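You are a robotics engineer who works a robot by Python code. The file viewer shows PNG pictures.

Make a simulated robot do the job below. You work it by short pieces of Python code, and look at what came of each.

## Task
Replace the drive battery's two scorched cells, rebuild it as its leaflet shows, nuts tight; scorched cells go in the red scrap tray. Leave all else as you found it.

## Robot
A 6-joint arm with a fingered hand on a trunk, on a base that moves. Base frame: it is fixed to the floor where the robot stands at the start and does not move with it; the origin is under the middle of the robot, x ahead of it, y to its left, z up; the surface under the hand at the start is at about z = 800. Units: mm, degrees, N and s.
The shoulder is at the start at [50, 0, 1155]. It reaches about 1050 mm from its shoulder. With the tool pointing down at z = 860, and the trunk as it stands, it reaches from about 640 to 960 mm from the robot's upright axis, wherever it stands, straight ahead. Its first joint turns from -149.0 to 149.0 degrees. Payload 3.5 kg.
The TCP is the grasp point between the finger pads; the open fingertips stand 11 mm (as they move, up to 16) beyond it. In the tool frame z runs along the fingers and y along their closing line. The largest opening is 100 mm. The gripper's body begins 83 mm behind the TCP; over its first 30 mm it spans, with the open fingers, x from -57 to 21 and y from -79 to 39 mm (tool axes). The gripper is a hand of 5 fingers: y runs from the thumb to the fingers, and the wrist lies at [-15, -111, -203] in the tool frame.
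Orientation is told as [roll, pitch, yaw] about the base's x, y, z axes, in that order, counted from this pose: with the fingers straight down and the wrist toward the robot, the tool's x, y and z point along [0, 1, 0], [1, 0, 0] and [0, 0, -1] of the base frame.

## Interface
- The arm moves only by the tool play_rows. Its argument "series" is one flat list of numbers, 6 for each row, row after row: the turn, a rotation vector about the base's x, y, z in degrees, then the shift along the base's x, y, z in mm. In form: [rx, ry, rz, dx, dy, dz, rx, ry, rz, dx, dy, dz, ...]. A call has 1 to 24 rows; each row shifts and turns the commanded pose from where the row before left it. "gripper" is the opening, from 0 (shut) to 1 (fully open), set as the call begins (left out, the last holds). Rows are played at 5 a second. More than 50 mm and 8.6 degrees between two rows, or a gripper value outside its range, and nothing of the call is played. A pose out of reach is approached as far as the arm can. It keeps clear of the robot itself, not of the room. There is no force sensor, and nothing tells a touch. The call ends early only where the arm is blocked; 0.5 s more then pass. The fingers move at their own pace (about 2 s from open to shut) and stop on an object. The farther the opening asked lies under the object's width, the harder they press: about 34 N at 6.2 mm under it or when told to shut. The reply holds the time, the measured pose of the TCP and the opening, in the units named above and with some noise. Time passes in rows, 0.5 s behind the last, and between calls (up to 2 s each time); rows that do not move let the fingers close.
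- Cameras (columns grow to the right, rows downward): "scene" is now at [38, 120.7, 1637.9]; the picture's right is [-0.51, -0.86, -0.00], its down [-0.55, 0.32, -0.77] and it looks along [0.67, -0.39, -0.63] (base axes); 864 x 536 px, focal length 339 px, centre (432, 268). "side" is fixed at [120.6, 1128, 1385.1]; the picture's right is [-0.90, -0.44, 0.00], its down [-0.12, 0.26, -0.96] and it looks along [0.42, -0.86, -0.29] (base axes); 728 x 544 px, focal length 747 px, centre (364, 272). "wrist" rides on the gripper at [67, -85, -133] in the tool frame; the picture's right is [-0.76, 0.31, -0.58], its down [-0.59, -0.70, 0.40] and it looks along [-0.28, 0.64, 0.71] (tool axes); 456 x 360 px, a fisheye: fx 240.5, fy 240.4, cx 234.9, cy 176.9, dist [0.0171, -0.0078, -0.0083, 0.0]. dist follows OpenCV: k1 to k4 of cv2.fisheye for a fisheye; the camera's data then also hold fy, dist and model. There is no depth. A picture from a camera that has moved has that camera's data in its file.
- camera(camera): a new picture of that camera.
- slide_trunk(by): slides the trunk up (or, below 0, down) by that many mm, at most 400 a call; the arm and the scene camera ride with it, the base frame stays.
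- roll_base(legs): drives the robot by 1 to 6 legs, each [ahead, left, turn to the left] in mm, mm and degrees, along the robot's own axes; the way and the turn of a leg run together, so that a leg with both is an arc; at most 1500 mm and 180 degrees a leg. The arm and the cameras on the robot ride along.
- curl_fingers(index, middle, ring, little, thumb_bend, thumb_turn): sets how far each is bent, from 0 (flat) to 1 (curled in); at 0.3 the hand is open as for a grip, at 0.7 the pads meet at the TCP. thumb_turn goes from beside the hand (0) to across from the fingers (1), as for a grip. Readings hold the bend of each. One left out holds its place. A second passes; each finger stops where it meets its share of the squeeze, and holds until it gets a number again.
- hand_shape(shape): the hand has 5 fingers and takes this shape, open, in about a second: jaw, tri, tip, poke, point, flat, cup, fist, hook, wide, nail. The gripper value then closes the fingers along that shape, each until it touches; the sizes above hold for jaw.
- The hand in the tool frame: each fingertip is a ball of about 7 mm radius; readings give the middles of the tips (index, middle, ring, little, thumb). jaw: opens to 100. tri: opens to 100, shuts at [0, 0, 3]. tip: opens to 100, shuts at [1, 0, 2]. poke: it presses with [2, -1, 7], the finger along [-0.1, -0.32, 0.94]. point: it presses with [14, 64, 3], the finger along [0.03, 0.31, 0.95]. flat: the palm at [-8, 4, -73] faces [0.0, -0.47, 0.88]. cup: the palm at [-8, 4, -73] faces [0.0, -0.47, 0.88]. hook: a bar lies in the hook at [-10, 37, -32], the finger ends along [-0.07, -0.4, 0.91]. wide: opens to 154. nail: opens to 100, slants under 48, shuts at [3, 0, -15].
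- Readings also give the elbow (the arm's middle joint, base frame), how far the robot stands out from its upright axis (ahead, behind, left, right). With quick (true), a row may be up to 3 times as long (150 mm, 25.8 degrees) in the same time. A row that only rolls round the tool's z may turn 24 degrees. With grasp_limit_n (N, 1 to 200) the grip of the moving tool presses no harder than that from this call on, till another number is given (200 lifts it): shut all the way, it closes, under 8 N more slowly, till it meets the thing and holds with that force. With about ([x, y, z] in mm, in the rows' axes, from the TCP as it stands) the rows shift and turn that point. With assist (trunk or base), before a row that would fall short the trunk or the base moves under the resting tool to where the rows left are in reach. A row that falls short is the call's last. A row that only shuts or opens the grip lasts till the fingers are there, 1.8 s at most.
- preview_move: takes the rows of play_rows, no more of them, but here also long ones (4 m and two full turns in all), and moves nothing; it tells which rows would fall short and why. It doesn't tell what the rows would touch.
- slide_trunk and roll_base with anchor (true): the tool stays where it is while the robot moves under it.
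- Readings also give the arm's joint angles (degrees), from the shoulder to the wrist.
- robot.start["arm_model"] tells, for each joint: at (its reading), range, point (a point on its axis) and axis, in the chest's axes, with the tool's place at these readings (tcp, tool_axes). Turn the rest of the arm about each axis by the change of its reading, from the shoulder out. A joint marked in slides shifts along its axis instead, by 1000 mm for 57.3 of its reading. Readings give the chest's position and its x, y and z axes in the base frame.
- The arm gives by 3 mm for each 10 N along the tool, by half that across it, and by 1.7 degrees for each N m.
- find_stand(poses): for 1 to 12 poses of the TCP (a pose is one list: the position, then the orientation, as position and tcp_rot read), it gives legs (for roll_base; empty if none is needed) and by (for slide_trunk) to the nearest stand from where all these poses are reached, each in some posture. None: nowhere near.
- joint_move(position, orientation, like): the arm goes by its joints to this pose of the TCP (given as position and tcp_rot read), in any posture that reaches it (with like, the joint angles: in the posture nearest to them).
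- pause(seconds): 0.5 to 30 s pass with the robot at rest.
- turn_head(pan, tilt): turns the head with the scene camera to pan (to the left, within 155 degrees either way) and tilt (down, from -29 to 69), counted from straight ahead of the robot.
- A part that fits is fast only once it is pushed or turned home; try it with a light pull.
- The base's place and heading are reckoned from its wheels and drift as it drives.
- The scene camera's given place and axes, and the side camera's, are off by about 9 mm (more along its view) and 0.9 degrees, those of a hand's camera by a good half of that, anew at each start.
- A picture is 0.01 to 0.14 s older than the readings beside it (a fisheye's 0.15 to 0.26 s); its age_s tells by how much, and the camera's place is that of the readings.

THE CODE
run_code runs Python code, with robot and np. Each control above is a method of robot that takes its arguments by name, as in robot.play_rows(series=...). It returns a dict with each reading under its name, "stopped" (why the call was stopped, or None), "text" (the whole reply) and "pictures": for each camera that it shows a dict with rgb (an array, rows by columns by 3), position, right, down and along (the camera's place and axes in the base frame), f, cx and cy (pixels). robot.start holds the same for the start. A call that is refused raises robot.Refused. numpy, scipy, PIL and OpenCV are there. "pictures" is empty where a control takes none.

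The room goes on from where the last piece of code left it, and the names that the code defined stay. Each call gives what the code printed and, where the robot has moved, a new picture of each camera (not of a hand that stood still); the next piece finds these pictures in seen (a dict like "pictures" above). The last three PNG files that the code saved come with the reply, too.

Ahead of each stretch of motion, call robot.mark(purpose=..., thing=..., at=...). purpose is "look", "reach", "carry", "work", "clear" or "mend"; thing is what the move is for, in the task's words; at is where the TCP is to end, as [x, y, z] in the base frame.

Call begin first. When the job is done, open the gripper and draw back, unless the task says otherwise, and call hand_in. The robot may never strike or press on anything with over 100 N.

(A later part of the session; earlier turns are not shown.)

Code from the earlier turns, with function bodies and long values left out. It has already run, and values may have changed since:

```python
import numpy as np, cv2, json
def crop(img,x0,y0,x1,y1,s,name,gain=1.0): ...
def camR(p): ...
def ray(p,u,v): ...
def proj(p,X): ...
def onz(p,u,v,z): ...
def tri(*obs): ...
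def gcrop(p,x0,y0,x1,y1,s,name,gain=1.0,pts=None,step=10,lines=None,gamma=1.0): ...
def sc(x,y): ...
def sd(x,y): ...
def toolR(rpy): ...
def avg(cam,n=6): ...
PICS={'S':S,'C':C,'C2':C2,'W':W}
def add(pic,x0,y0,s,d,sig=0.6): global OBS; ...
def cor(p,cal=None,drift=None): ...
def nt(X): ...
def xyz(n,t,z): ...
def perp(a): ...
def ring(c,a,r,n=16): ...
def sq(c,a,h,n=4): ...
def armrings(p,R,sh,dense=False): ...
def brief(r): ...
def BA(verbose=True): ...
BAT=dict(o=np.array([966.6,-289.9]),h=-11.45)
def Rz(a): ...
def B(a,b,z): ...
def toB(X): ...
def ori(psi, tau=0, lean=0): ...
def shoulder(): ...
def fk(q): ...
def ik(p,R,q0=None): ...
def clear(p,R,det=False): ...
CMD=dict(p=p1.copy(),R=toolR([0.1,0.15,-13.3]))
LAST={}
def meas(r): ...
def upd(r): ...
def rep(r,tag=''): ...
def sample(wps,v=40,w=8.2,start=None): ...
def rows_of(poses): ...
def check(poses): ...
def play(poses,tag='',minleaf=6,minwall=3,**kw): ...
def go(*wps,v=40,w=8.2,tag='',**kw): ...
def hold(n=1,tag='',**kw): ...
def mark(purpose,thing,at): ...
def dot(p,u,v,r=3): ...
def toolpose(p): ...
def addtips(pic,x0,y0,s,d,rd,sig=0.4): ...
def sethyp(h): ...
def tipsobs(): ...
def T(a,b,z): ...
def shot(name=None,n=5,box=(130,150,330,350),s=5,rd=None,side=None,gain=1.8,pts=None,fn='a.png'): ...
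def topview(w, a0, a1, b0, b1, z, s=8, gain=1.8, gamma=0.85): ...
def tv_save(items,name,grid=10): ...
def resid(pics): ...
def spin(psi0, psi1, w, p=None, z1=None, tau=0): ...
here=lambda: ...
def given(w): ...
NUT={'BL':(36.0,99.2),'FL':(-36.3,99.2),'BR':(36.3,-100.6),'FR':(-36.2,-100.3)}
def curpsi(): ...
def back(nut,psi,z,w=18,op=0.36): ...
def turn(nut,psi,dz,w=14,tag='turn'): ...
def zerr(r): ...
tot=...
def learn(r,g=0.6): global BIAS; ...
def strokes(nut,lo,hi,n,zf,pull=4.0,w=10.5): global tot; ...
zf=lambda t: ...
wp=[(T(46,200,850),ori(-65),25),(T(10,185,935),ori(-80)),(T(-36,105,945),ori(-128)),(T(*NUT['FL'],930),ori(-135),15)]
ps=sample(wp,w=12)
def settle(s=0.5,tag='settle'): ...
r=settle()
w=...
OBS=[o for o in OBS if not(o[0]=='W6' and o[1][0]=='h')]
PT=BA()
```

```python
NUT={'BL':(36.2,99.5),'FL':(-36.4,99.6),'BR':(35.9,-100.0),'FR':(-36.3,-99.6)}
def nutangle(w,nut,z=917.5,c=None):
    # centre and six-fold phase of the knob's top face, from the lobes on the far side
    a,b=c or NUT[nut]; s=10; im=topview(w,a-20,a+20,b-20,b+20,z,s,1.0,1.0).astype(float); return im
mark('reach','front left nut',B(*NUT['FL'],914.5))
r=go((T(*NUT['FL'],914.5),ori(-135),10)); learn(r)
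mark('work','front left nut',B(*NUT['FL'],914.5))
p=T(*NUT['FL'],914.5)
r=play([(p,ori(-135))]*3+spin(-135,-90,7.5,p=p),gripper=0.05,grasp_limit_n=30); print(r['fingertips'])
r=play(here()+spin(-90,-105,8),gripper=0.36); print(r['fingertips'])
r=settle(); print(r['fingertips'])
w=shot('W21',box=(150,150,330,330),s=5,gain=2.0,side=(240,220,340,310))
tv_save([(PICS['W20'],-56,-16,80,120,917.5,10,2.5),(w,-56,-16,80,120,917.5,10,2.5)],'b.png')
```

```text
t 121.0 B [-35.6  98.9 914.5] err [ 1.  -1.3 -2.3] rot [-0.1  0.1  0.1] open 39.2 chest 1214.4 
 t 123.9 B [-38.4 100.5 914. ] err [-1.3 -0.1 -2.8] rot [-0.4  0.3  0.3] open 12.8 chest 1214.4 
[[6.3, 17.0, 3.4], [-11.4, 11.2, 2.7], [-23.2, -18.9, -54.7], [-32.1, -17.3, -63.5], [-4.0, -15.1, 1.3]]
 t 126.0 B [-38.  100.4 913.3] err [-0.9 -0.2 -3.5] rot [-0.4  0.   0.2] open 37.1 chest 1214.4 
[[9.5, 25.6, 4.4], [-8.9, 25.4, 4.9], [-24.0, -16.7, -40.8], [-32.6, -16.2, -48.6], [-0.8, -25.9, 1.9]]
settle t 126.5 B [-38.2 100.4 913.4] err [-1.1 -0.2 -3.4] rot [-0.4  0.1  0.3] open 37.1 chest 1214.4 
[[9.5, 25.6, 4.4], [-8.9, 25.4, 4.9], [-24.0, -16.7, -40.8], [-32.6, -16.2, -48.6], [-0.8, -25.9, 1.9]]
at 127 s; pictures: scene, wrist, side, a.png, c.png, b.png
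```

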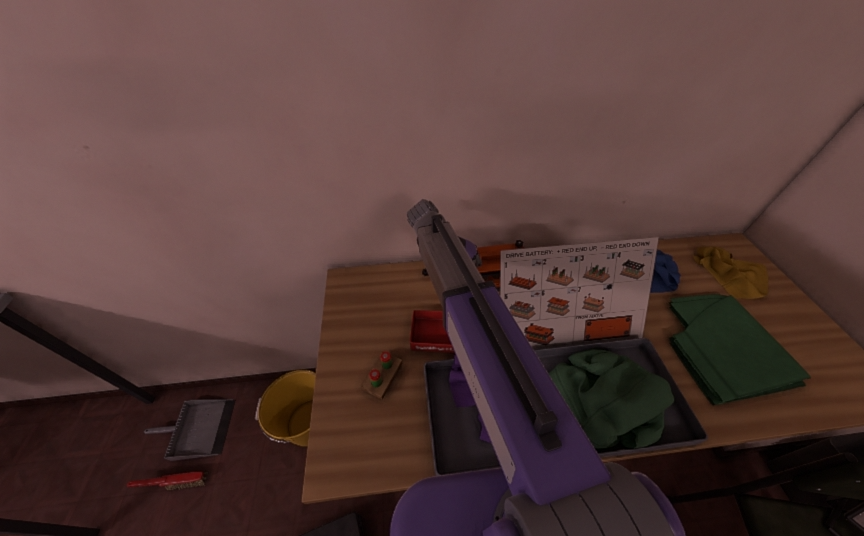

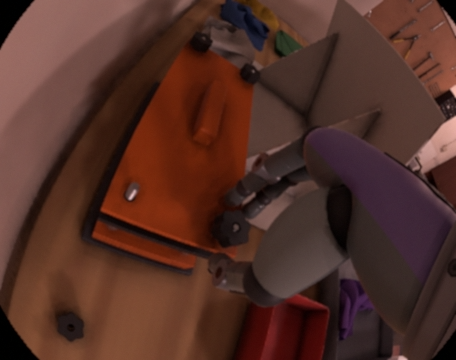

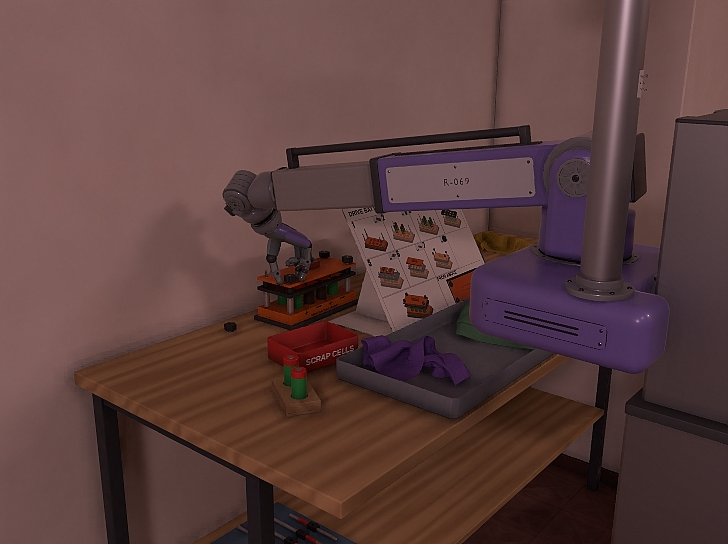

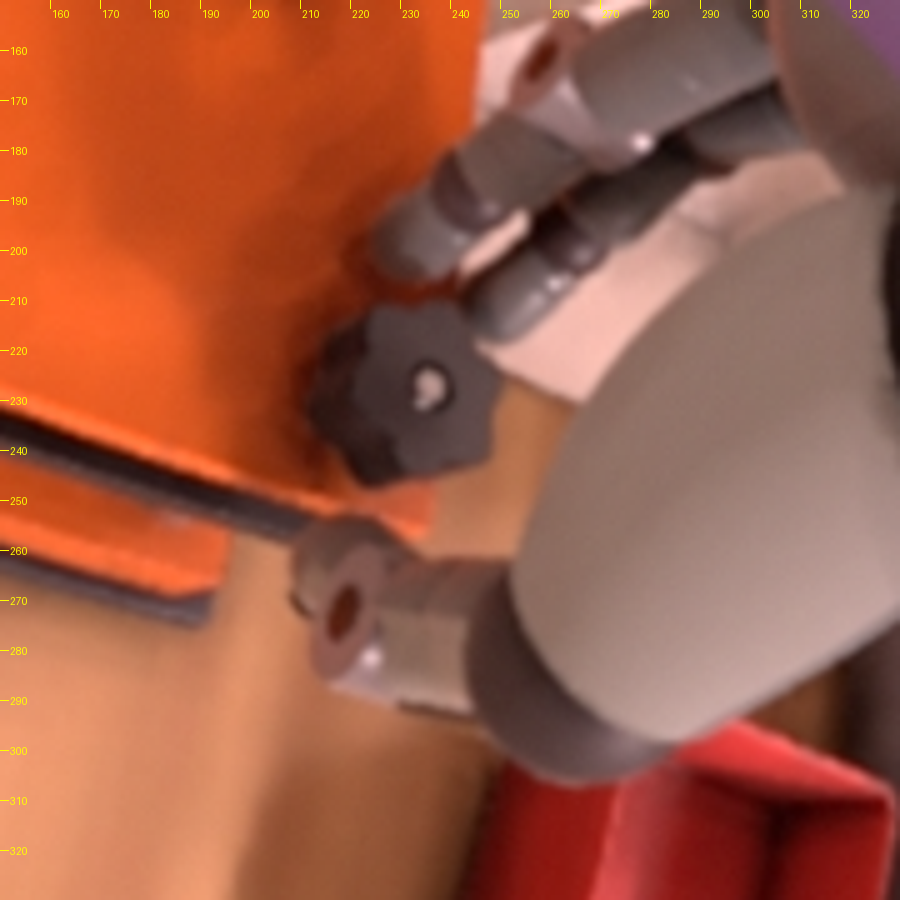

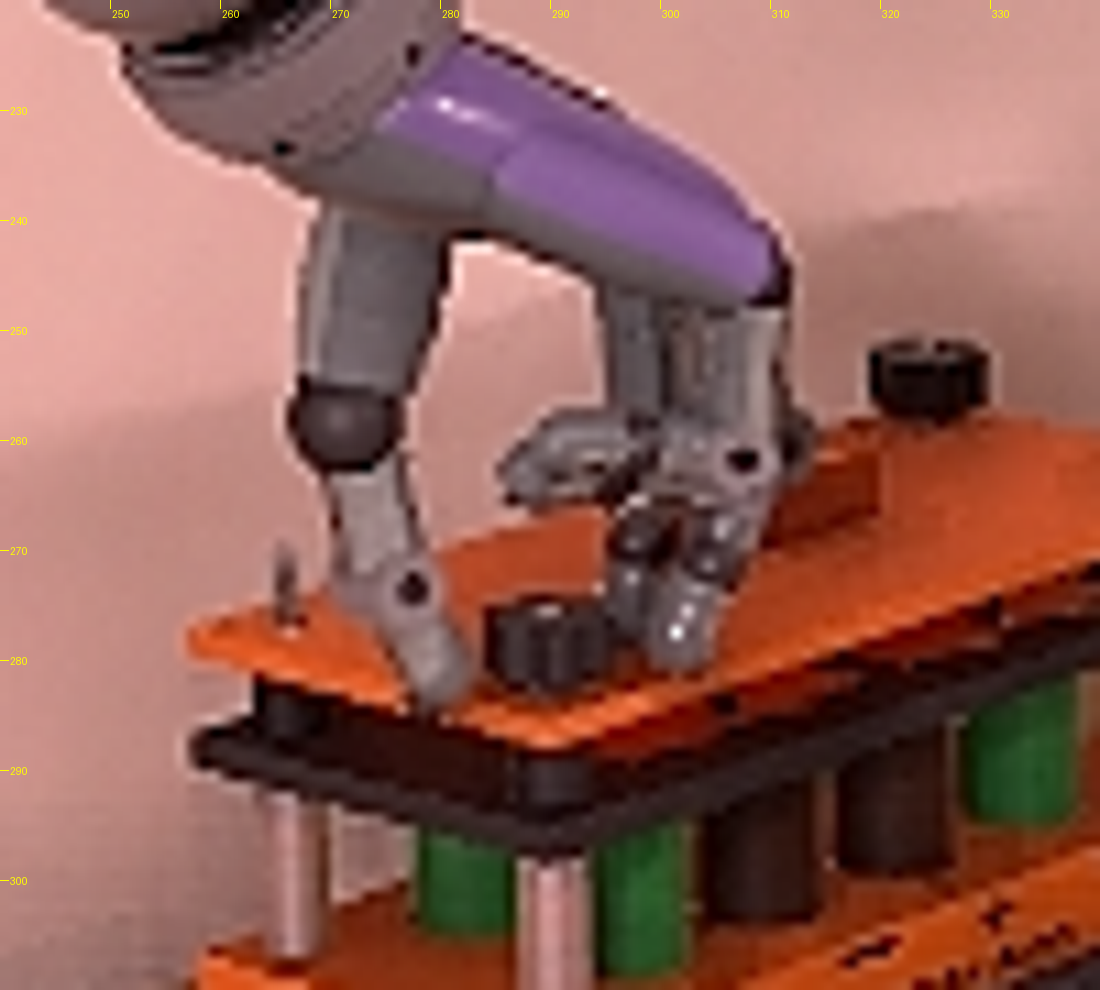

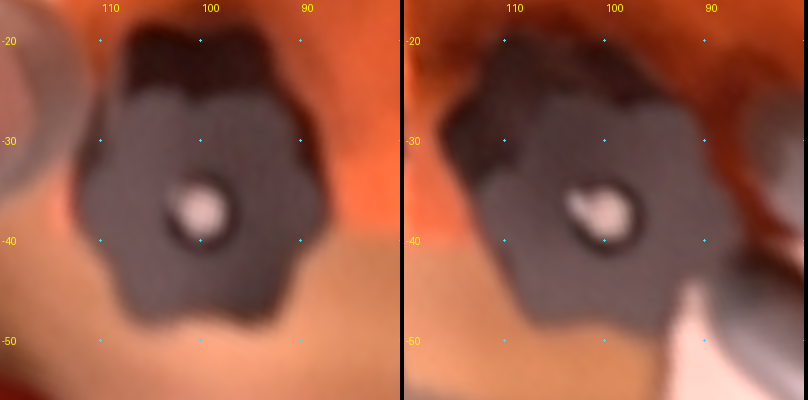

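```python
learn(r)
def orbit(nut,n_orb,sgn,z0,dz,R,tip,rad=17.2,extra=2.2,per=16,lead=True,out=True):
    c=np.array([*NUT[nut]]); yv=(Rz(-BAT['h'])@R@[0,1,0])[:2]; phy=np.arctan2(yv[1],yv[0]); off=R@np.array(tip); ps=[]
    def at(ph,r,z): return (T(c[0]+r*np.cos(ph),c[1]+r*np.sin(ph),z)-off,R)
    N=int(round(n_orb*per))
    if lead: ps+= [at(phy+np.pi-sgn*0.25,21,z0),at(phy+np.pi,rad,z0)]
    for i in range(1,N+1):
        ph=phy+np.pi+sgn*2*np.pi*i/per; ps.append(at(ph,rad+extra*max(0,np.cos(ph-phy))**1.5,z0+dz*i/N))
    if out: ps.append(at(phy+np.pi+sgn*0.2,24,z0+dz))
    return ps
TH=[-0.4,-26.5,2.5]
mark('work','front left nut',B(*NUT['FL'],916))
ps=orbit('FL',1,+1,912.8,1.2,ori(-105),TH); print(check(ps))
r=play(ps); print(r['fingertips'])
r=settle()
w=shot('W22',box=(150,150,330,330),s=5,gain=2.0,side=(240,220,340,310))
tv_save([(PICS['W21'],-56,-16,80,120,917.5,10,2.5),(w,-56,-16,80,120,917.5,10,2.5)],'b.png')
```

```text
{'n': 19, 'leaf': 38, 'wall': 39, 'table': 140, 'ext': (10.1, 12.0), 'q4': 35, 'q5': (-97, -95), 'q6': 113}
 t 130.7 B [-42.1  98.2 917.1] err [-1.1 -0.2 -2.4] rot [-0.3  0.2  0.1] open 35.9 chest 1214.4 
[[9.5, 25.6, 4.4], [-8.9, 25.4, 4.9], [-24.0, -16.7, -40.8], [-32.6, -16.2, -48.6], [-0.8, -24.7, 2.4]]
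settle t 131.2 B [-41.9  98.  917.2] err [-0.9 -0.4 -2.3] rot [-0.3  0.2  0. ] open 35.9 chest 1214.4
at 131 s; pictures: scene, wrist, side, a.png, c.png, b.png
```

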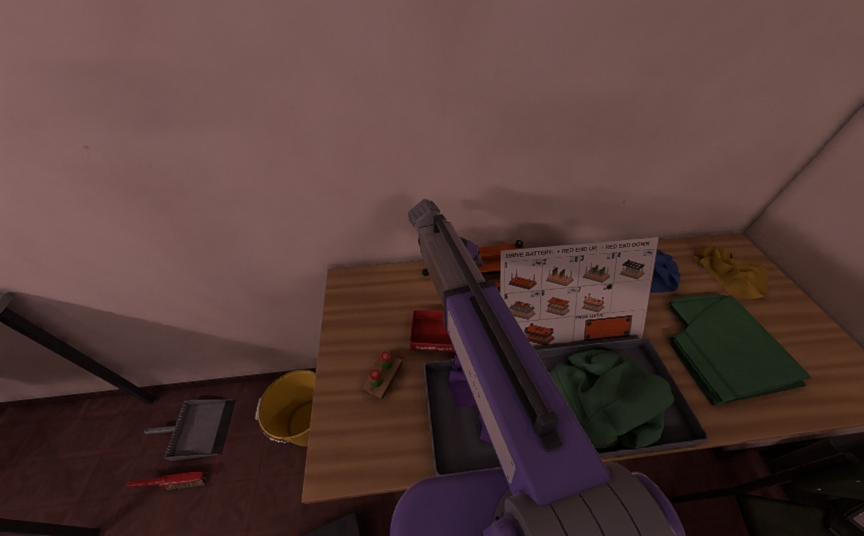

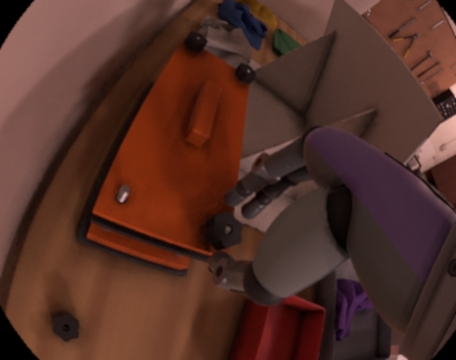

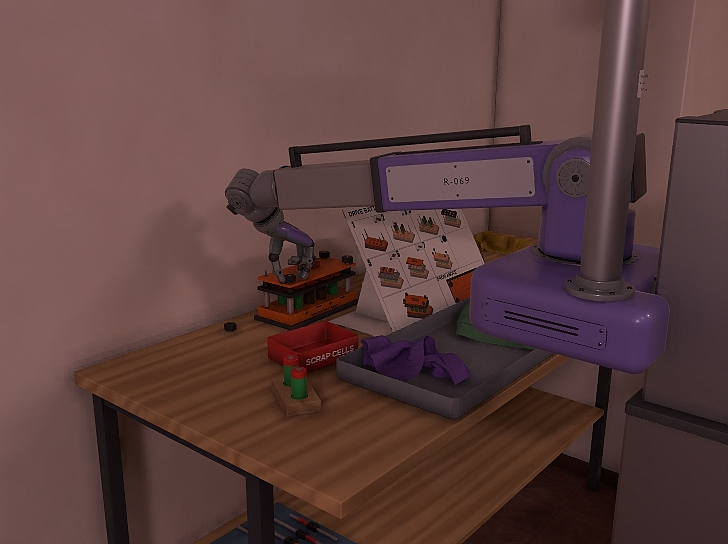

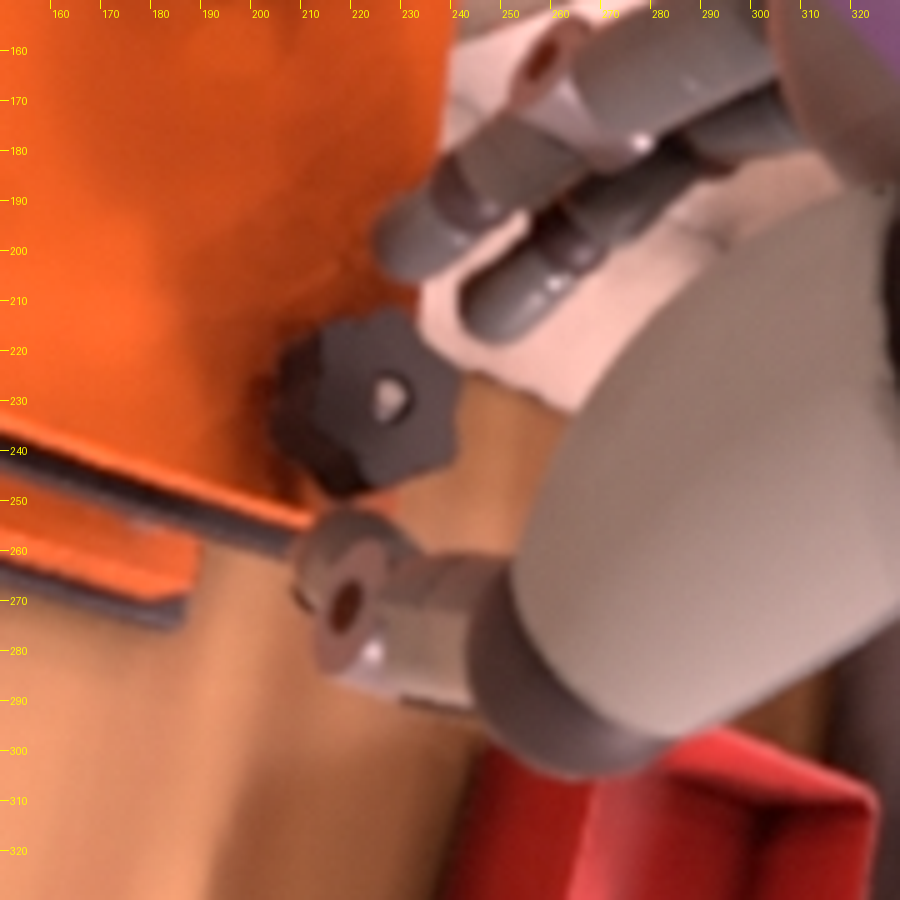

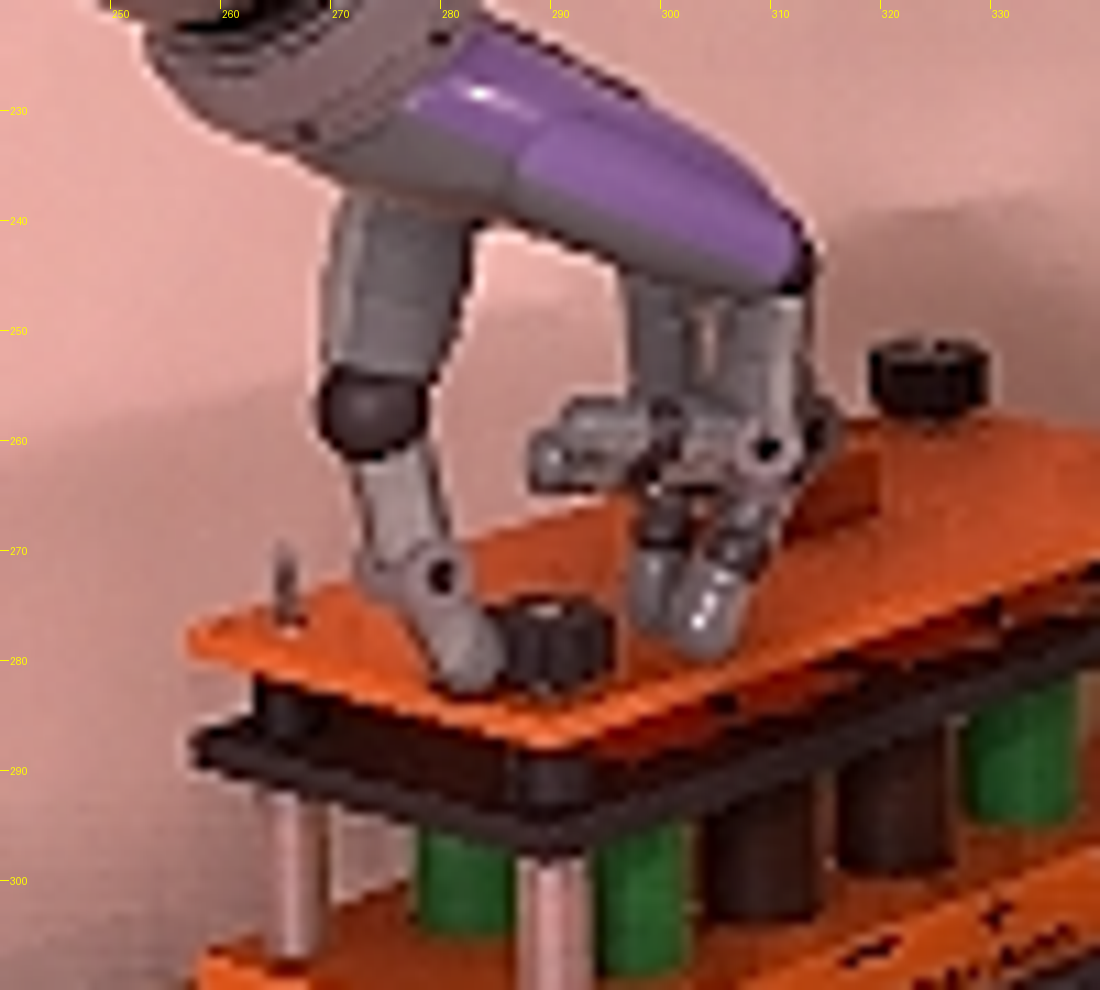

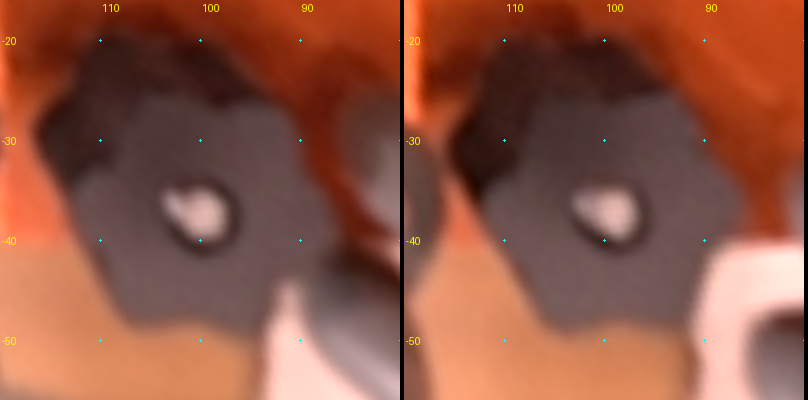

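```python
learn(r)
def thumbat(nut,ph,r,z,R,tip=TH):
    c=np.array(NUT[nut]); yv=(Rz(-BAT['h'])@R@[0,1,0])[:2]; a=np.arctan2(yv[1],yv[0])+np.pi+np.radians(ph)
    return (T(c[0]+r*np.cos(a),c[1]+r*np.sin(a),z)-R@np.array(tip),R)
Rq=ori(-105); TH=[-0.6,-25.6,2.5]; ws=[PICS['W22']]
for ph in (12,36,60):
    r=play([thumbat('FL',ph-12 if ph>12 else 12,15.0 if ph>12 else 18,912.5,Rq),thumbat('FL',ph,15.0,912.5,Rq)]+[thumbat('FL',ph,15.0,912.5,Rq)]*2); print(r['fingertips'][4]); ws.append(shot(box=None))
tv_save([(x,-56,-16,80,130,917.5,7,2.5) for x in ws],'b.png')
```

```text
t 132.5 B [-41.6  90.7 916.2] err [-0.2  1.4 -1.4] rot [-0.2  0.1  0.1] open 36.4 chest 1214.4 
[-1.1, -28.9, 3.6]
 t 133.8 B [-47.6  91.6 914.7] err [-0.1  3.2 -2.9] rot [-0.1  0.1  0.1] open 36.4 chest 1214.6 
[-0.9, -28.1, 3.0]
 t 135.1 B [-55.3  86.3 915.5] err [-2.5  1.3 -2.1] rot [-0.1  0.3  0.3] open 33.5 chest 1214.6 
[-2.8, -23.1, 1.8]
at 135 s; pictures: scene, wrist, side, b.png
```

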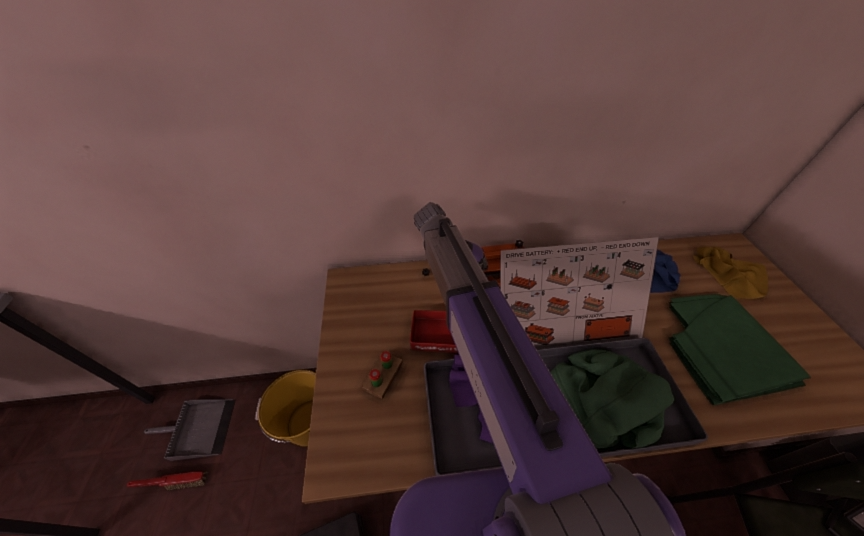

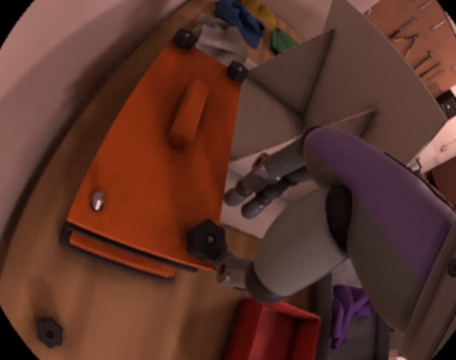

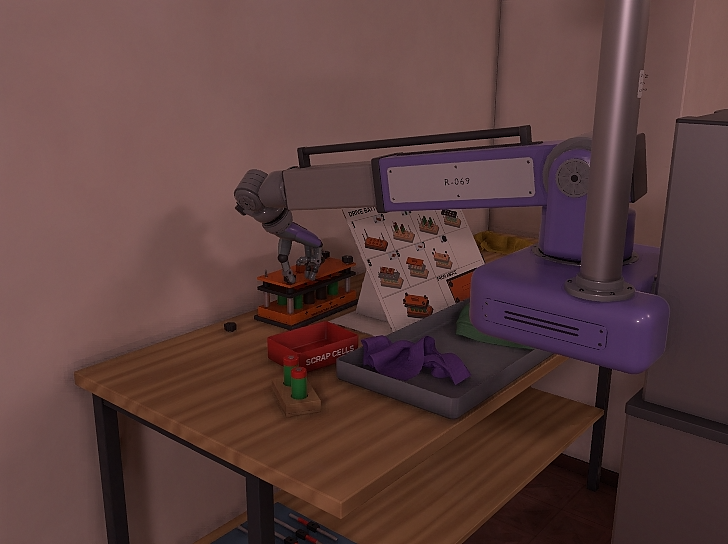

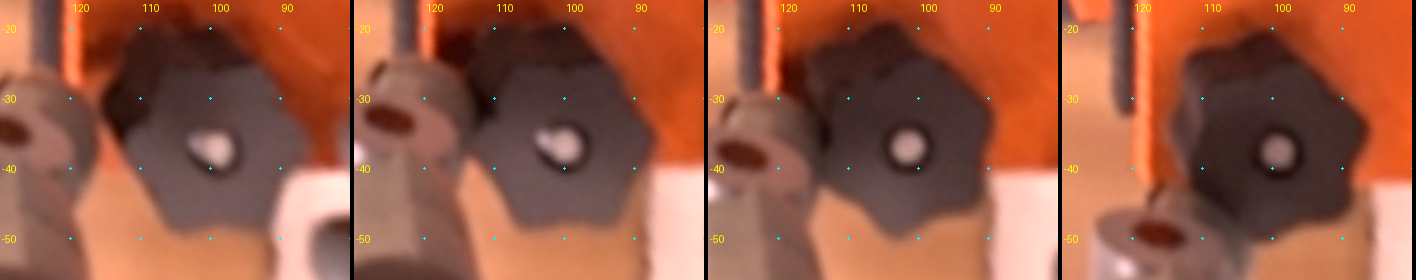

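```python
def roll(nut,ph0,ph1,z0,z1,R,n,rad=15.0,extra=1.5,tip=None):
    ps=[]
    for i in range(1,n+1):
        ph=ph0+(ph1-ph0)*i/n; ps.append(thumbat(nut,ph,rad+extra*max(0,-np.cos(np.radians(ph)))**1.5,z0+(z1-z0)*i/n,R,tip or TH))
    return ps
ps=roll('FL',60,720,912.7,914.5,Rq,23)+[thumbat('FL',725,25,914.5,Rq)]
r=play(ps); print(r['fingertips'][4]); r=settle()
w=shot('W23',box=(150,150,330,330),s=5,gain=2.0,side=(240,220,340,310))
tv_save([(PICS['W22'],-56,-16,80,120,917.5,10,2.5),(w,-56,-16,80,120,917.5,10,2.5)],'b.png')
```

```text
t 140.4 B [-36.7  98.6 917.1] err [ 1.2 -0.4 -2.5] rot [-0.4  0.2  0.1] open 36.0 chest 1214.7 
[-1.6, -26.5, 2.7]
settle t 140.9 B [-36.6  98.3 917.2] err [ 1.2 -0.7 -2.4] rot [-0.4  0.2  0. ] open 36.0 chest 1214.7
at 141 s; pictures: scene, wrist, side, a.png, c.png, b.png
```

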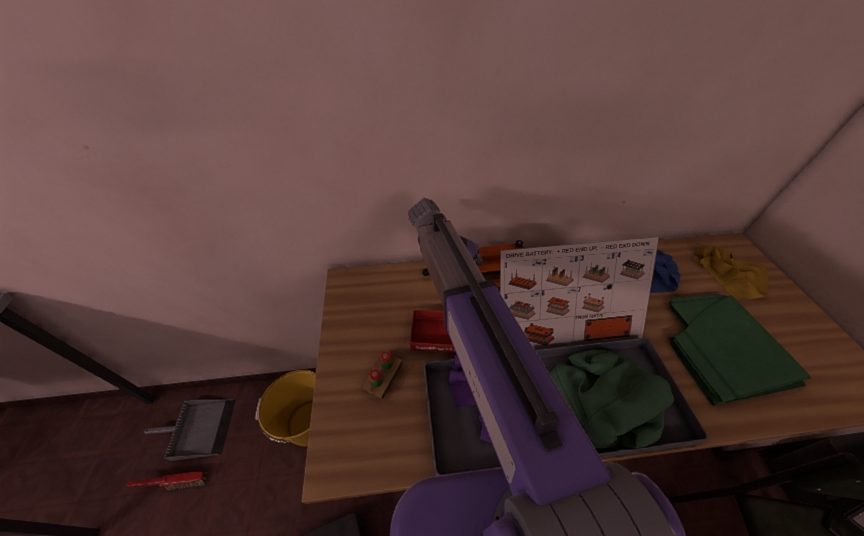

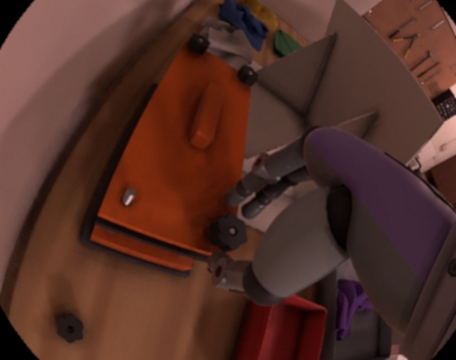

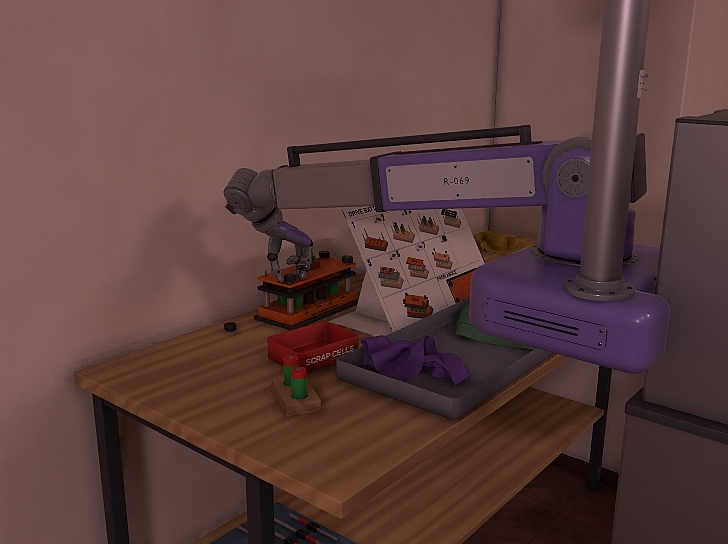

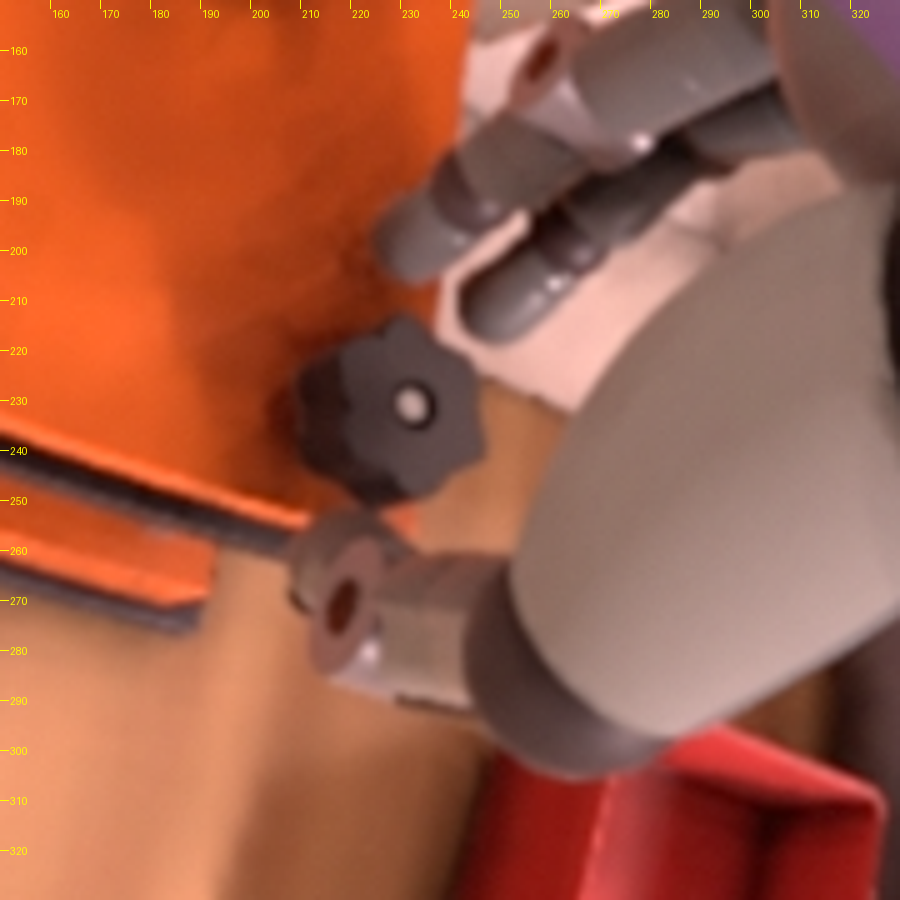

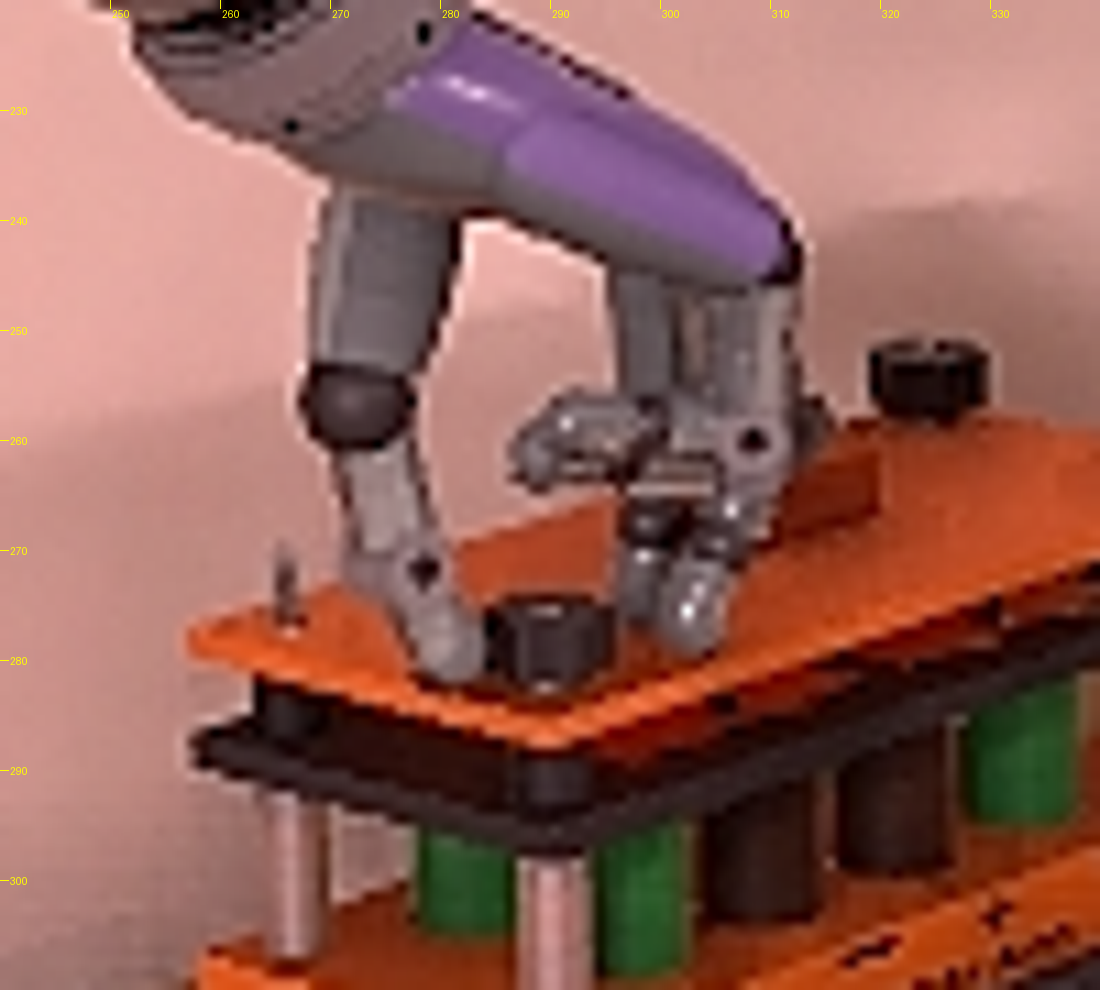

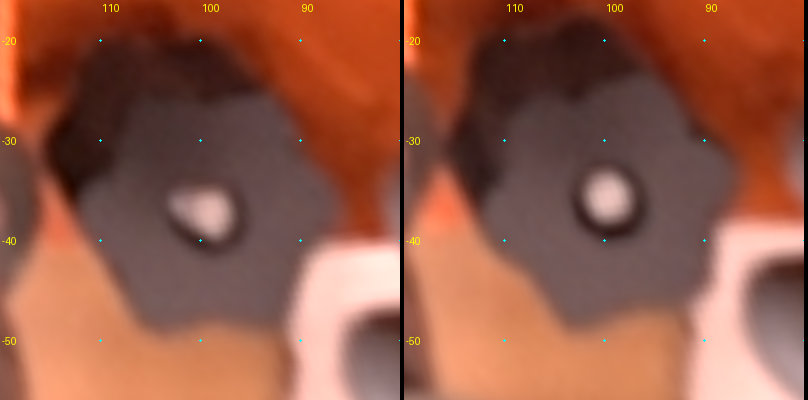

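```python
LA=PT['leafTL'];LB=PT['leafTR']
HANDP=np.array([[x,y,z] for x in(-52,-18,18) for y,z in[(-79,-110),(-62,-85),(-20,-118),(20,-95),(40,-80)]]+[[0,-55,-50],[0,-45,-20],[-58,30,-50],[24,42,-35]],float)
for k in NUT:
    for tau in (0,5):
        print(k,tau,' '.join('%d:%d/%d%s'%(p,c['leaf'],c['wall'],'!' if c['ext']>18.7 or c['q5']<-113.5 else '') for p in range(-150,151,10) for c in [clear(B(*NUT[k],915.5),ori(p,tau))]))
```

```text
BL 0 -150:97/-46! -140:106/-46! -130:114/-43 -120:120/-37 -110:125/-28 -100:128/-16 -90:129/-1 -80:127/15 -70:122/33 -60:114/38 -50:104/35 -40:95/33 -30:86/32 -20:73/33 -10:59/36 0:45/39 10:35/31 20:28/24 30:25/19 40:26/16 50:27/15 60:29/15 70:31/16 80:34/19 90:35/24 100:37/9 110:39/-9 120:41/-24! 130:42/-38! 140:43/-48! 150:45/-56!
BL 5 -150:94/-35 -140:101/-37 -130:108/-35 -120:113/-31 -110:116/-24 -100:118/-14 -90:117/-1 -80:115/13 -70:110/28 -60:104/37 -50:95/33 -40:86/31 -30:77/30 -20:68/31 -10:60/32 0:53/32 10:45/24 20:40/18 30:37/14 40:35/11 50:36/11 60:38/13 70:39/15 80:41/18 90:42/24 100:44/13 110:45/-1 120:46/-14 130:47/-25! 140:48/-34! 150:51/-40!
FL 0 -150:94/27! -140:93/26 -130:89/29 -120:80/36 -110:74/45 -100:71/57 -90:71/72 -80:73/88 -70:73/106 -60:74/111 -50:68/107 -40:64/105 -30:59/105 -20:48/106 -10:35/108 0:22/112 10:10/104 20:3/97 30:1/92 40:4/89 50:14/88 60:10/88 70:0/89 80:0/92 90:4/96 100:20/81 110:32/63 120:34/48 130:35/34 140:36/24 150:38/16!
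FL 5 -150:89/38 -140:88/36 -130:84/37 -120:75/42 -110:70/49 -100:68/59 -90:70/71 -80:71/85 -70:74/101 -60:70/109 -50:66/105 -40:65/103 -30:57/102 -20:48/103 -10:37/104 0:27/105 10:19/97 20:15/91 30:14/86 40:18/84 50:26/83 60:21/85 70:7/87 80:2/91 90:4/96 100:17/85 110:33/71 120:40/58 130:41/47 140:42/39 150:44/33
BR 0 -150:42/-52! -140:41/-52! -130:40/-49 -120:38/-43 -110:36/-34 -100:34/-21 -90:33/-7 -80:30/9 -70:28/27 -60:27/32 -50:26/29 -40:24/27 -30:23/26 -20:22/27 -10:22/30 0:22/33 10:23/25 20:24/18 30:26/13 40:27/10 50:27/9 60:29/9 70:32/10 80:33/13 90:35/17! 100:38/-2! 110:39/-20! 120:41/-35! 130:42/-49! 140:43/-60! 150:43/-68!
BR 5 -150:47/-41! -140:46/-43! -130:45/-41 -120:44/-37 -110:43/-30 -100:41/-20 -90:40/-7 -80:38/7 -70:36/23 -60:35/31 -50:34/27 -40:34/25 -30:33/24 -20:32/25 -10:32/26 0:32/26 10:33/18 20:34/12 30:35/8 40:35/5 50:36/5 60:38/7 70:39/9 80:41/12 90:43/18! 100:44/2! 110:45/-13! 120:47/-26! 130:47/-37! 140:48/-46! 150:49/-52!
FR 0 -150:36/20 -140:34/20 -130:33/23 -120:31/29 -110:29/39 -100:27/51 -90:24/65 -80:22/82 -70:15/100 -60:4/104 -50:0/101 -40:0/99 -30:0/99 -20:0/100 -10:0/102 0:0/105 10:0/97 20:0/91 30:0/86 40:0/82 50:0/81 60:0/82 70:0/82 80:0/85 90:9/88 100:25/69 110:32/52 120:34/36 130:35/22! 140:36/12! 150:37/4!
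FR 5 -150:41/31 -140:40/30 -130:39/31 -120:37/35 -110:35/43 -100:34/53 -90:32/65 -80:30/79 -70:21/95 -60:13/103 -50:6/99 -40:1/97 -30:0/96 -20:0/97 -10:0/98 0:0/99 10:0/91 20:0/84 30:0/80 40:0/77 50:0/77 60:0/79 70:0/81 80:2/85 90:9/89 100:23/73 110:38/59 120:40/46 130:41/35 140:42/26! 150:43/20!
at 141 s; pictures: none, as the robot has not moved
```

```python
RANGE={'BL':(-75,80),'FL':(-140,5),'BR':(-72,75),'FR':(-150,-69)}
def back(nut,psi,z,w=17,op=0.35):
    p=T(*NUT[nut],z); r=play(here()+spin(curpsi(),psi,w,p=p),gripper=op,quick=True,tag='  back'); learn(r,0.5); return r
def unscrew(nut,n,pull_from=1150):
    global tot
    lo,hi=RANGE[nut]
    for i in range(n):
        z=914.6+tot/360
        if abs(curpsi()-lo)>1 or LAST['opening']<25: back(nut,lo,z)
        p=T(*NUT[nut],z); pull=4.0 if tot+hi-lo>pull_from else 0.5
        r=play([(p,CMD['R'].copy())]*2+spin(lo,hi,11,p=p,z1=pull),gripper=0.05,grasp_limit_n=14,quick=True,tag='  turn'); tot+=hi-lo
        dz=r['position'][2]-z; print('total',tot,'rise',round(dz,1)); ws.append(shot(box=None,n=2))
        if r['opening']<9: return 'slip'
        if pull>1 and dz>pull-1.0: return 'free'
mark('work','front left nut',B(*NUT['FL'],919))
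tot=300; ws=[]
print(unscrew('FL',9))
w=shot('W24',box=(180,180,290,280),s=8,side=(240,220,340,310),gain=2.5)
tv_save([(x,-52,-20,84,116,917.5,5,3.0) for x in ws],'b.png')
```

```text
back t 142.5 B [-36.7  99.5 914.9] err [-1.  -0.5 -3.1] rot [-0.4  0.3 -0.2] open 36.0 chest 1214.7 
  turn t 146.9 B [-36.6  99.6 915.2] err [-1.  -0.5 -3.6] rot [-0.2 -0.4  0.3] open 18.5 chest 1214.7 
total 445 rise -0.2
  back t 150.6 B [-35.4  99.5 917.1] err [ 0.1 -0.6 -1.6] rot [-0.2  0.4  0.1] open 35.1 chest 1214.7 
  turn t 155.2 B [-37.4 100.4 915. ] err [-1.3  0.2 -3.5] rot [-0.2 -0.1  0.2] open 16.6 chest 1214.7 
total 590 rise -0.8
  back t 158.9 B [-35.6 100.4 916.4] err [ 0.4  0.3 -2. ] rot [-0.4 -0.1 -0.1] open 35.5 chest 1214.7 
  turn t 163.5 B [-36.5  99.1 915. ] err [-0.  -0.6 -3.8] rot [-0.2 -0.2  0.5] open 15.6 chest 1214.7 
total 735 rise -1.2
  back t 167.2 B [-37.   99.1 915.2] err [-0.5 -0.7 -3.6] rot [-0.3  0.2  0. ] open 34.2 chest 1214.7 
  turn t 171.6 B [-36.8  98.9 915.3] err [-0.7 -1.2 -4.7] rot [-0.3 -0.5  0.5] open 20.3 chest 1214.7 
total 880 rise -1.3
  back t 175.2 B [-36.6  98.7 915.5] err [-0.5 -1.3 -4.4] rot [-0.2 -0.1  0.3] open 36.6 chest 1214.7 
  turn t 179.7 B [-37.  100.  917.5] err [-0.9 -0.5 -3.6] rot [-0.1 -0.2  0.4] open 18.1 chest 1214.7 
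total 1025 rise 0.5
  back t 183.3 B [-35.7  99.5 915.8] err [ 0.3 -1.  -5.3] rot [-0.4 -0.   0.2] open 34.8 chest 1214.7 
  turn t 187.9 B [-36.6  99.9 919.3] err [-0.3 -0.6 -6.6] rot [-0.1 -0.   0.1] open 19.3 chest 1214.7 
total 1170 rise 1.9
  back t 191.6 B [-36.  100.2 917.7] err [ 0.4 -0.4 -4.6] rot [ 0.1 -0.1  0.3] open 35.1 chest 1214.7 
  turn t 196.0 B [-37.8  99.8 920. ] err [-1.3 -0.4 -6.4] rot [-0.4 -0.1  0.4] open 18.9 chest 1214.5 
total 1315 rise 2.1
  back t 199.7 B [-38.4  98.6 918.1] err [-1.8 -1.7 -4.7] rot [-0.2  0.2  0. ] open 36.2 chest 1215.3 
  turn t 203.6 B [-36.  100.4 923.2] err [-0.4 -0.4 -3.6] rot [-0.2 -0.   0.3] open 17.6 chest 1215.3 
total 1460 rise 4.9
free
at 204 s; pictures: scene, wrist, side, a.png, c.png, b.png
```

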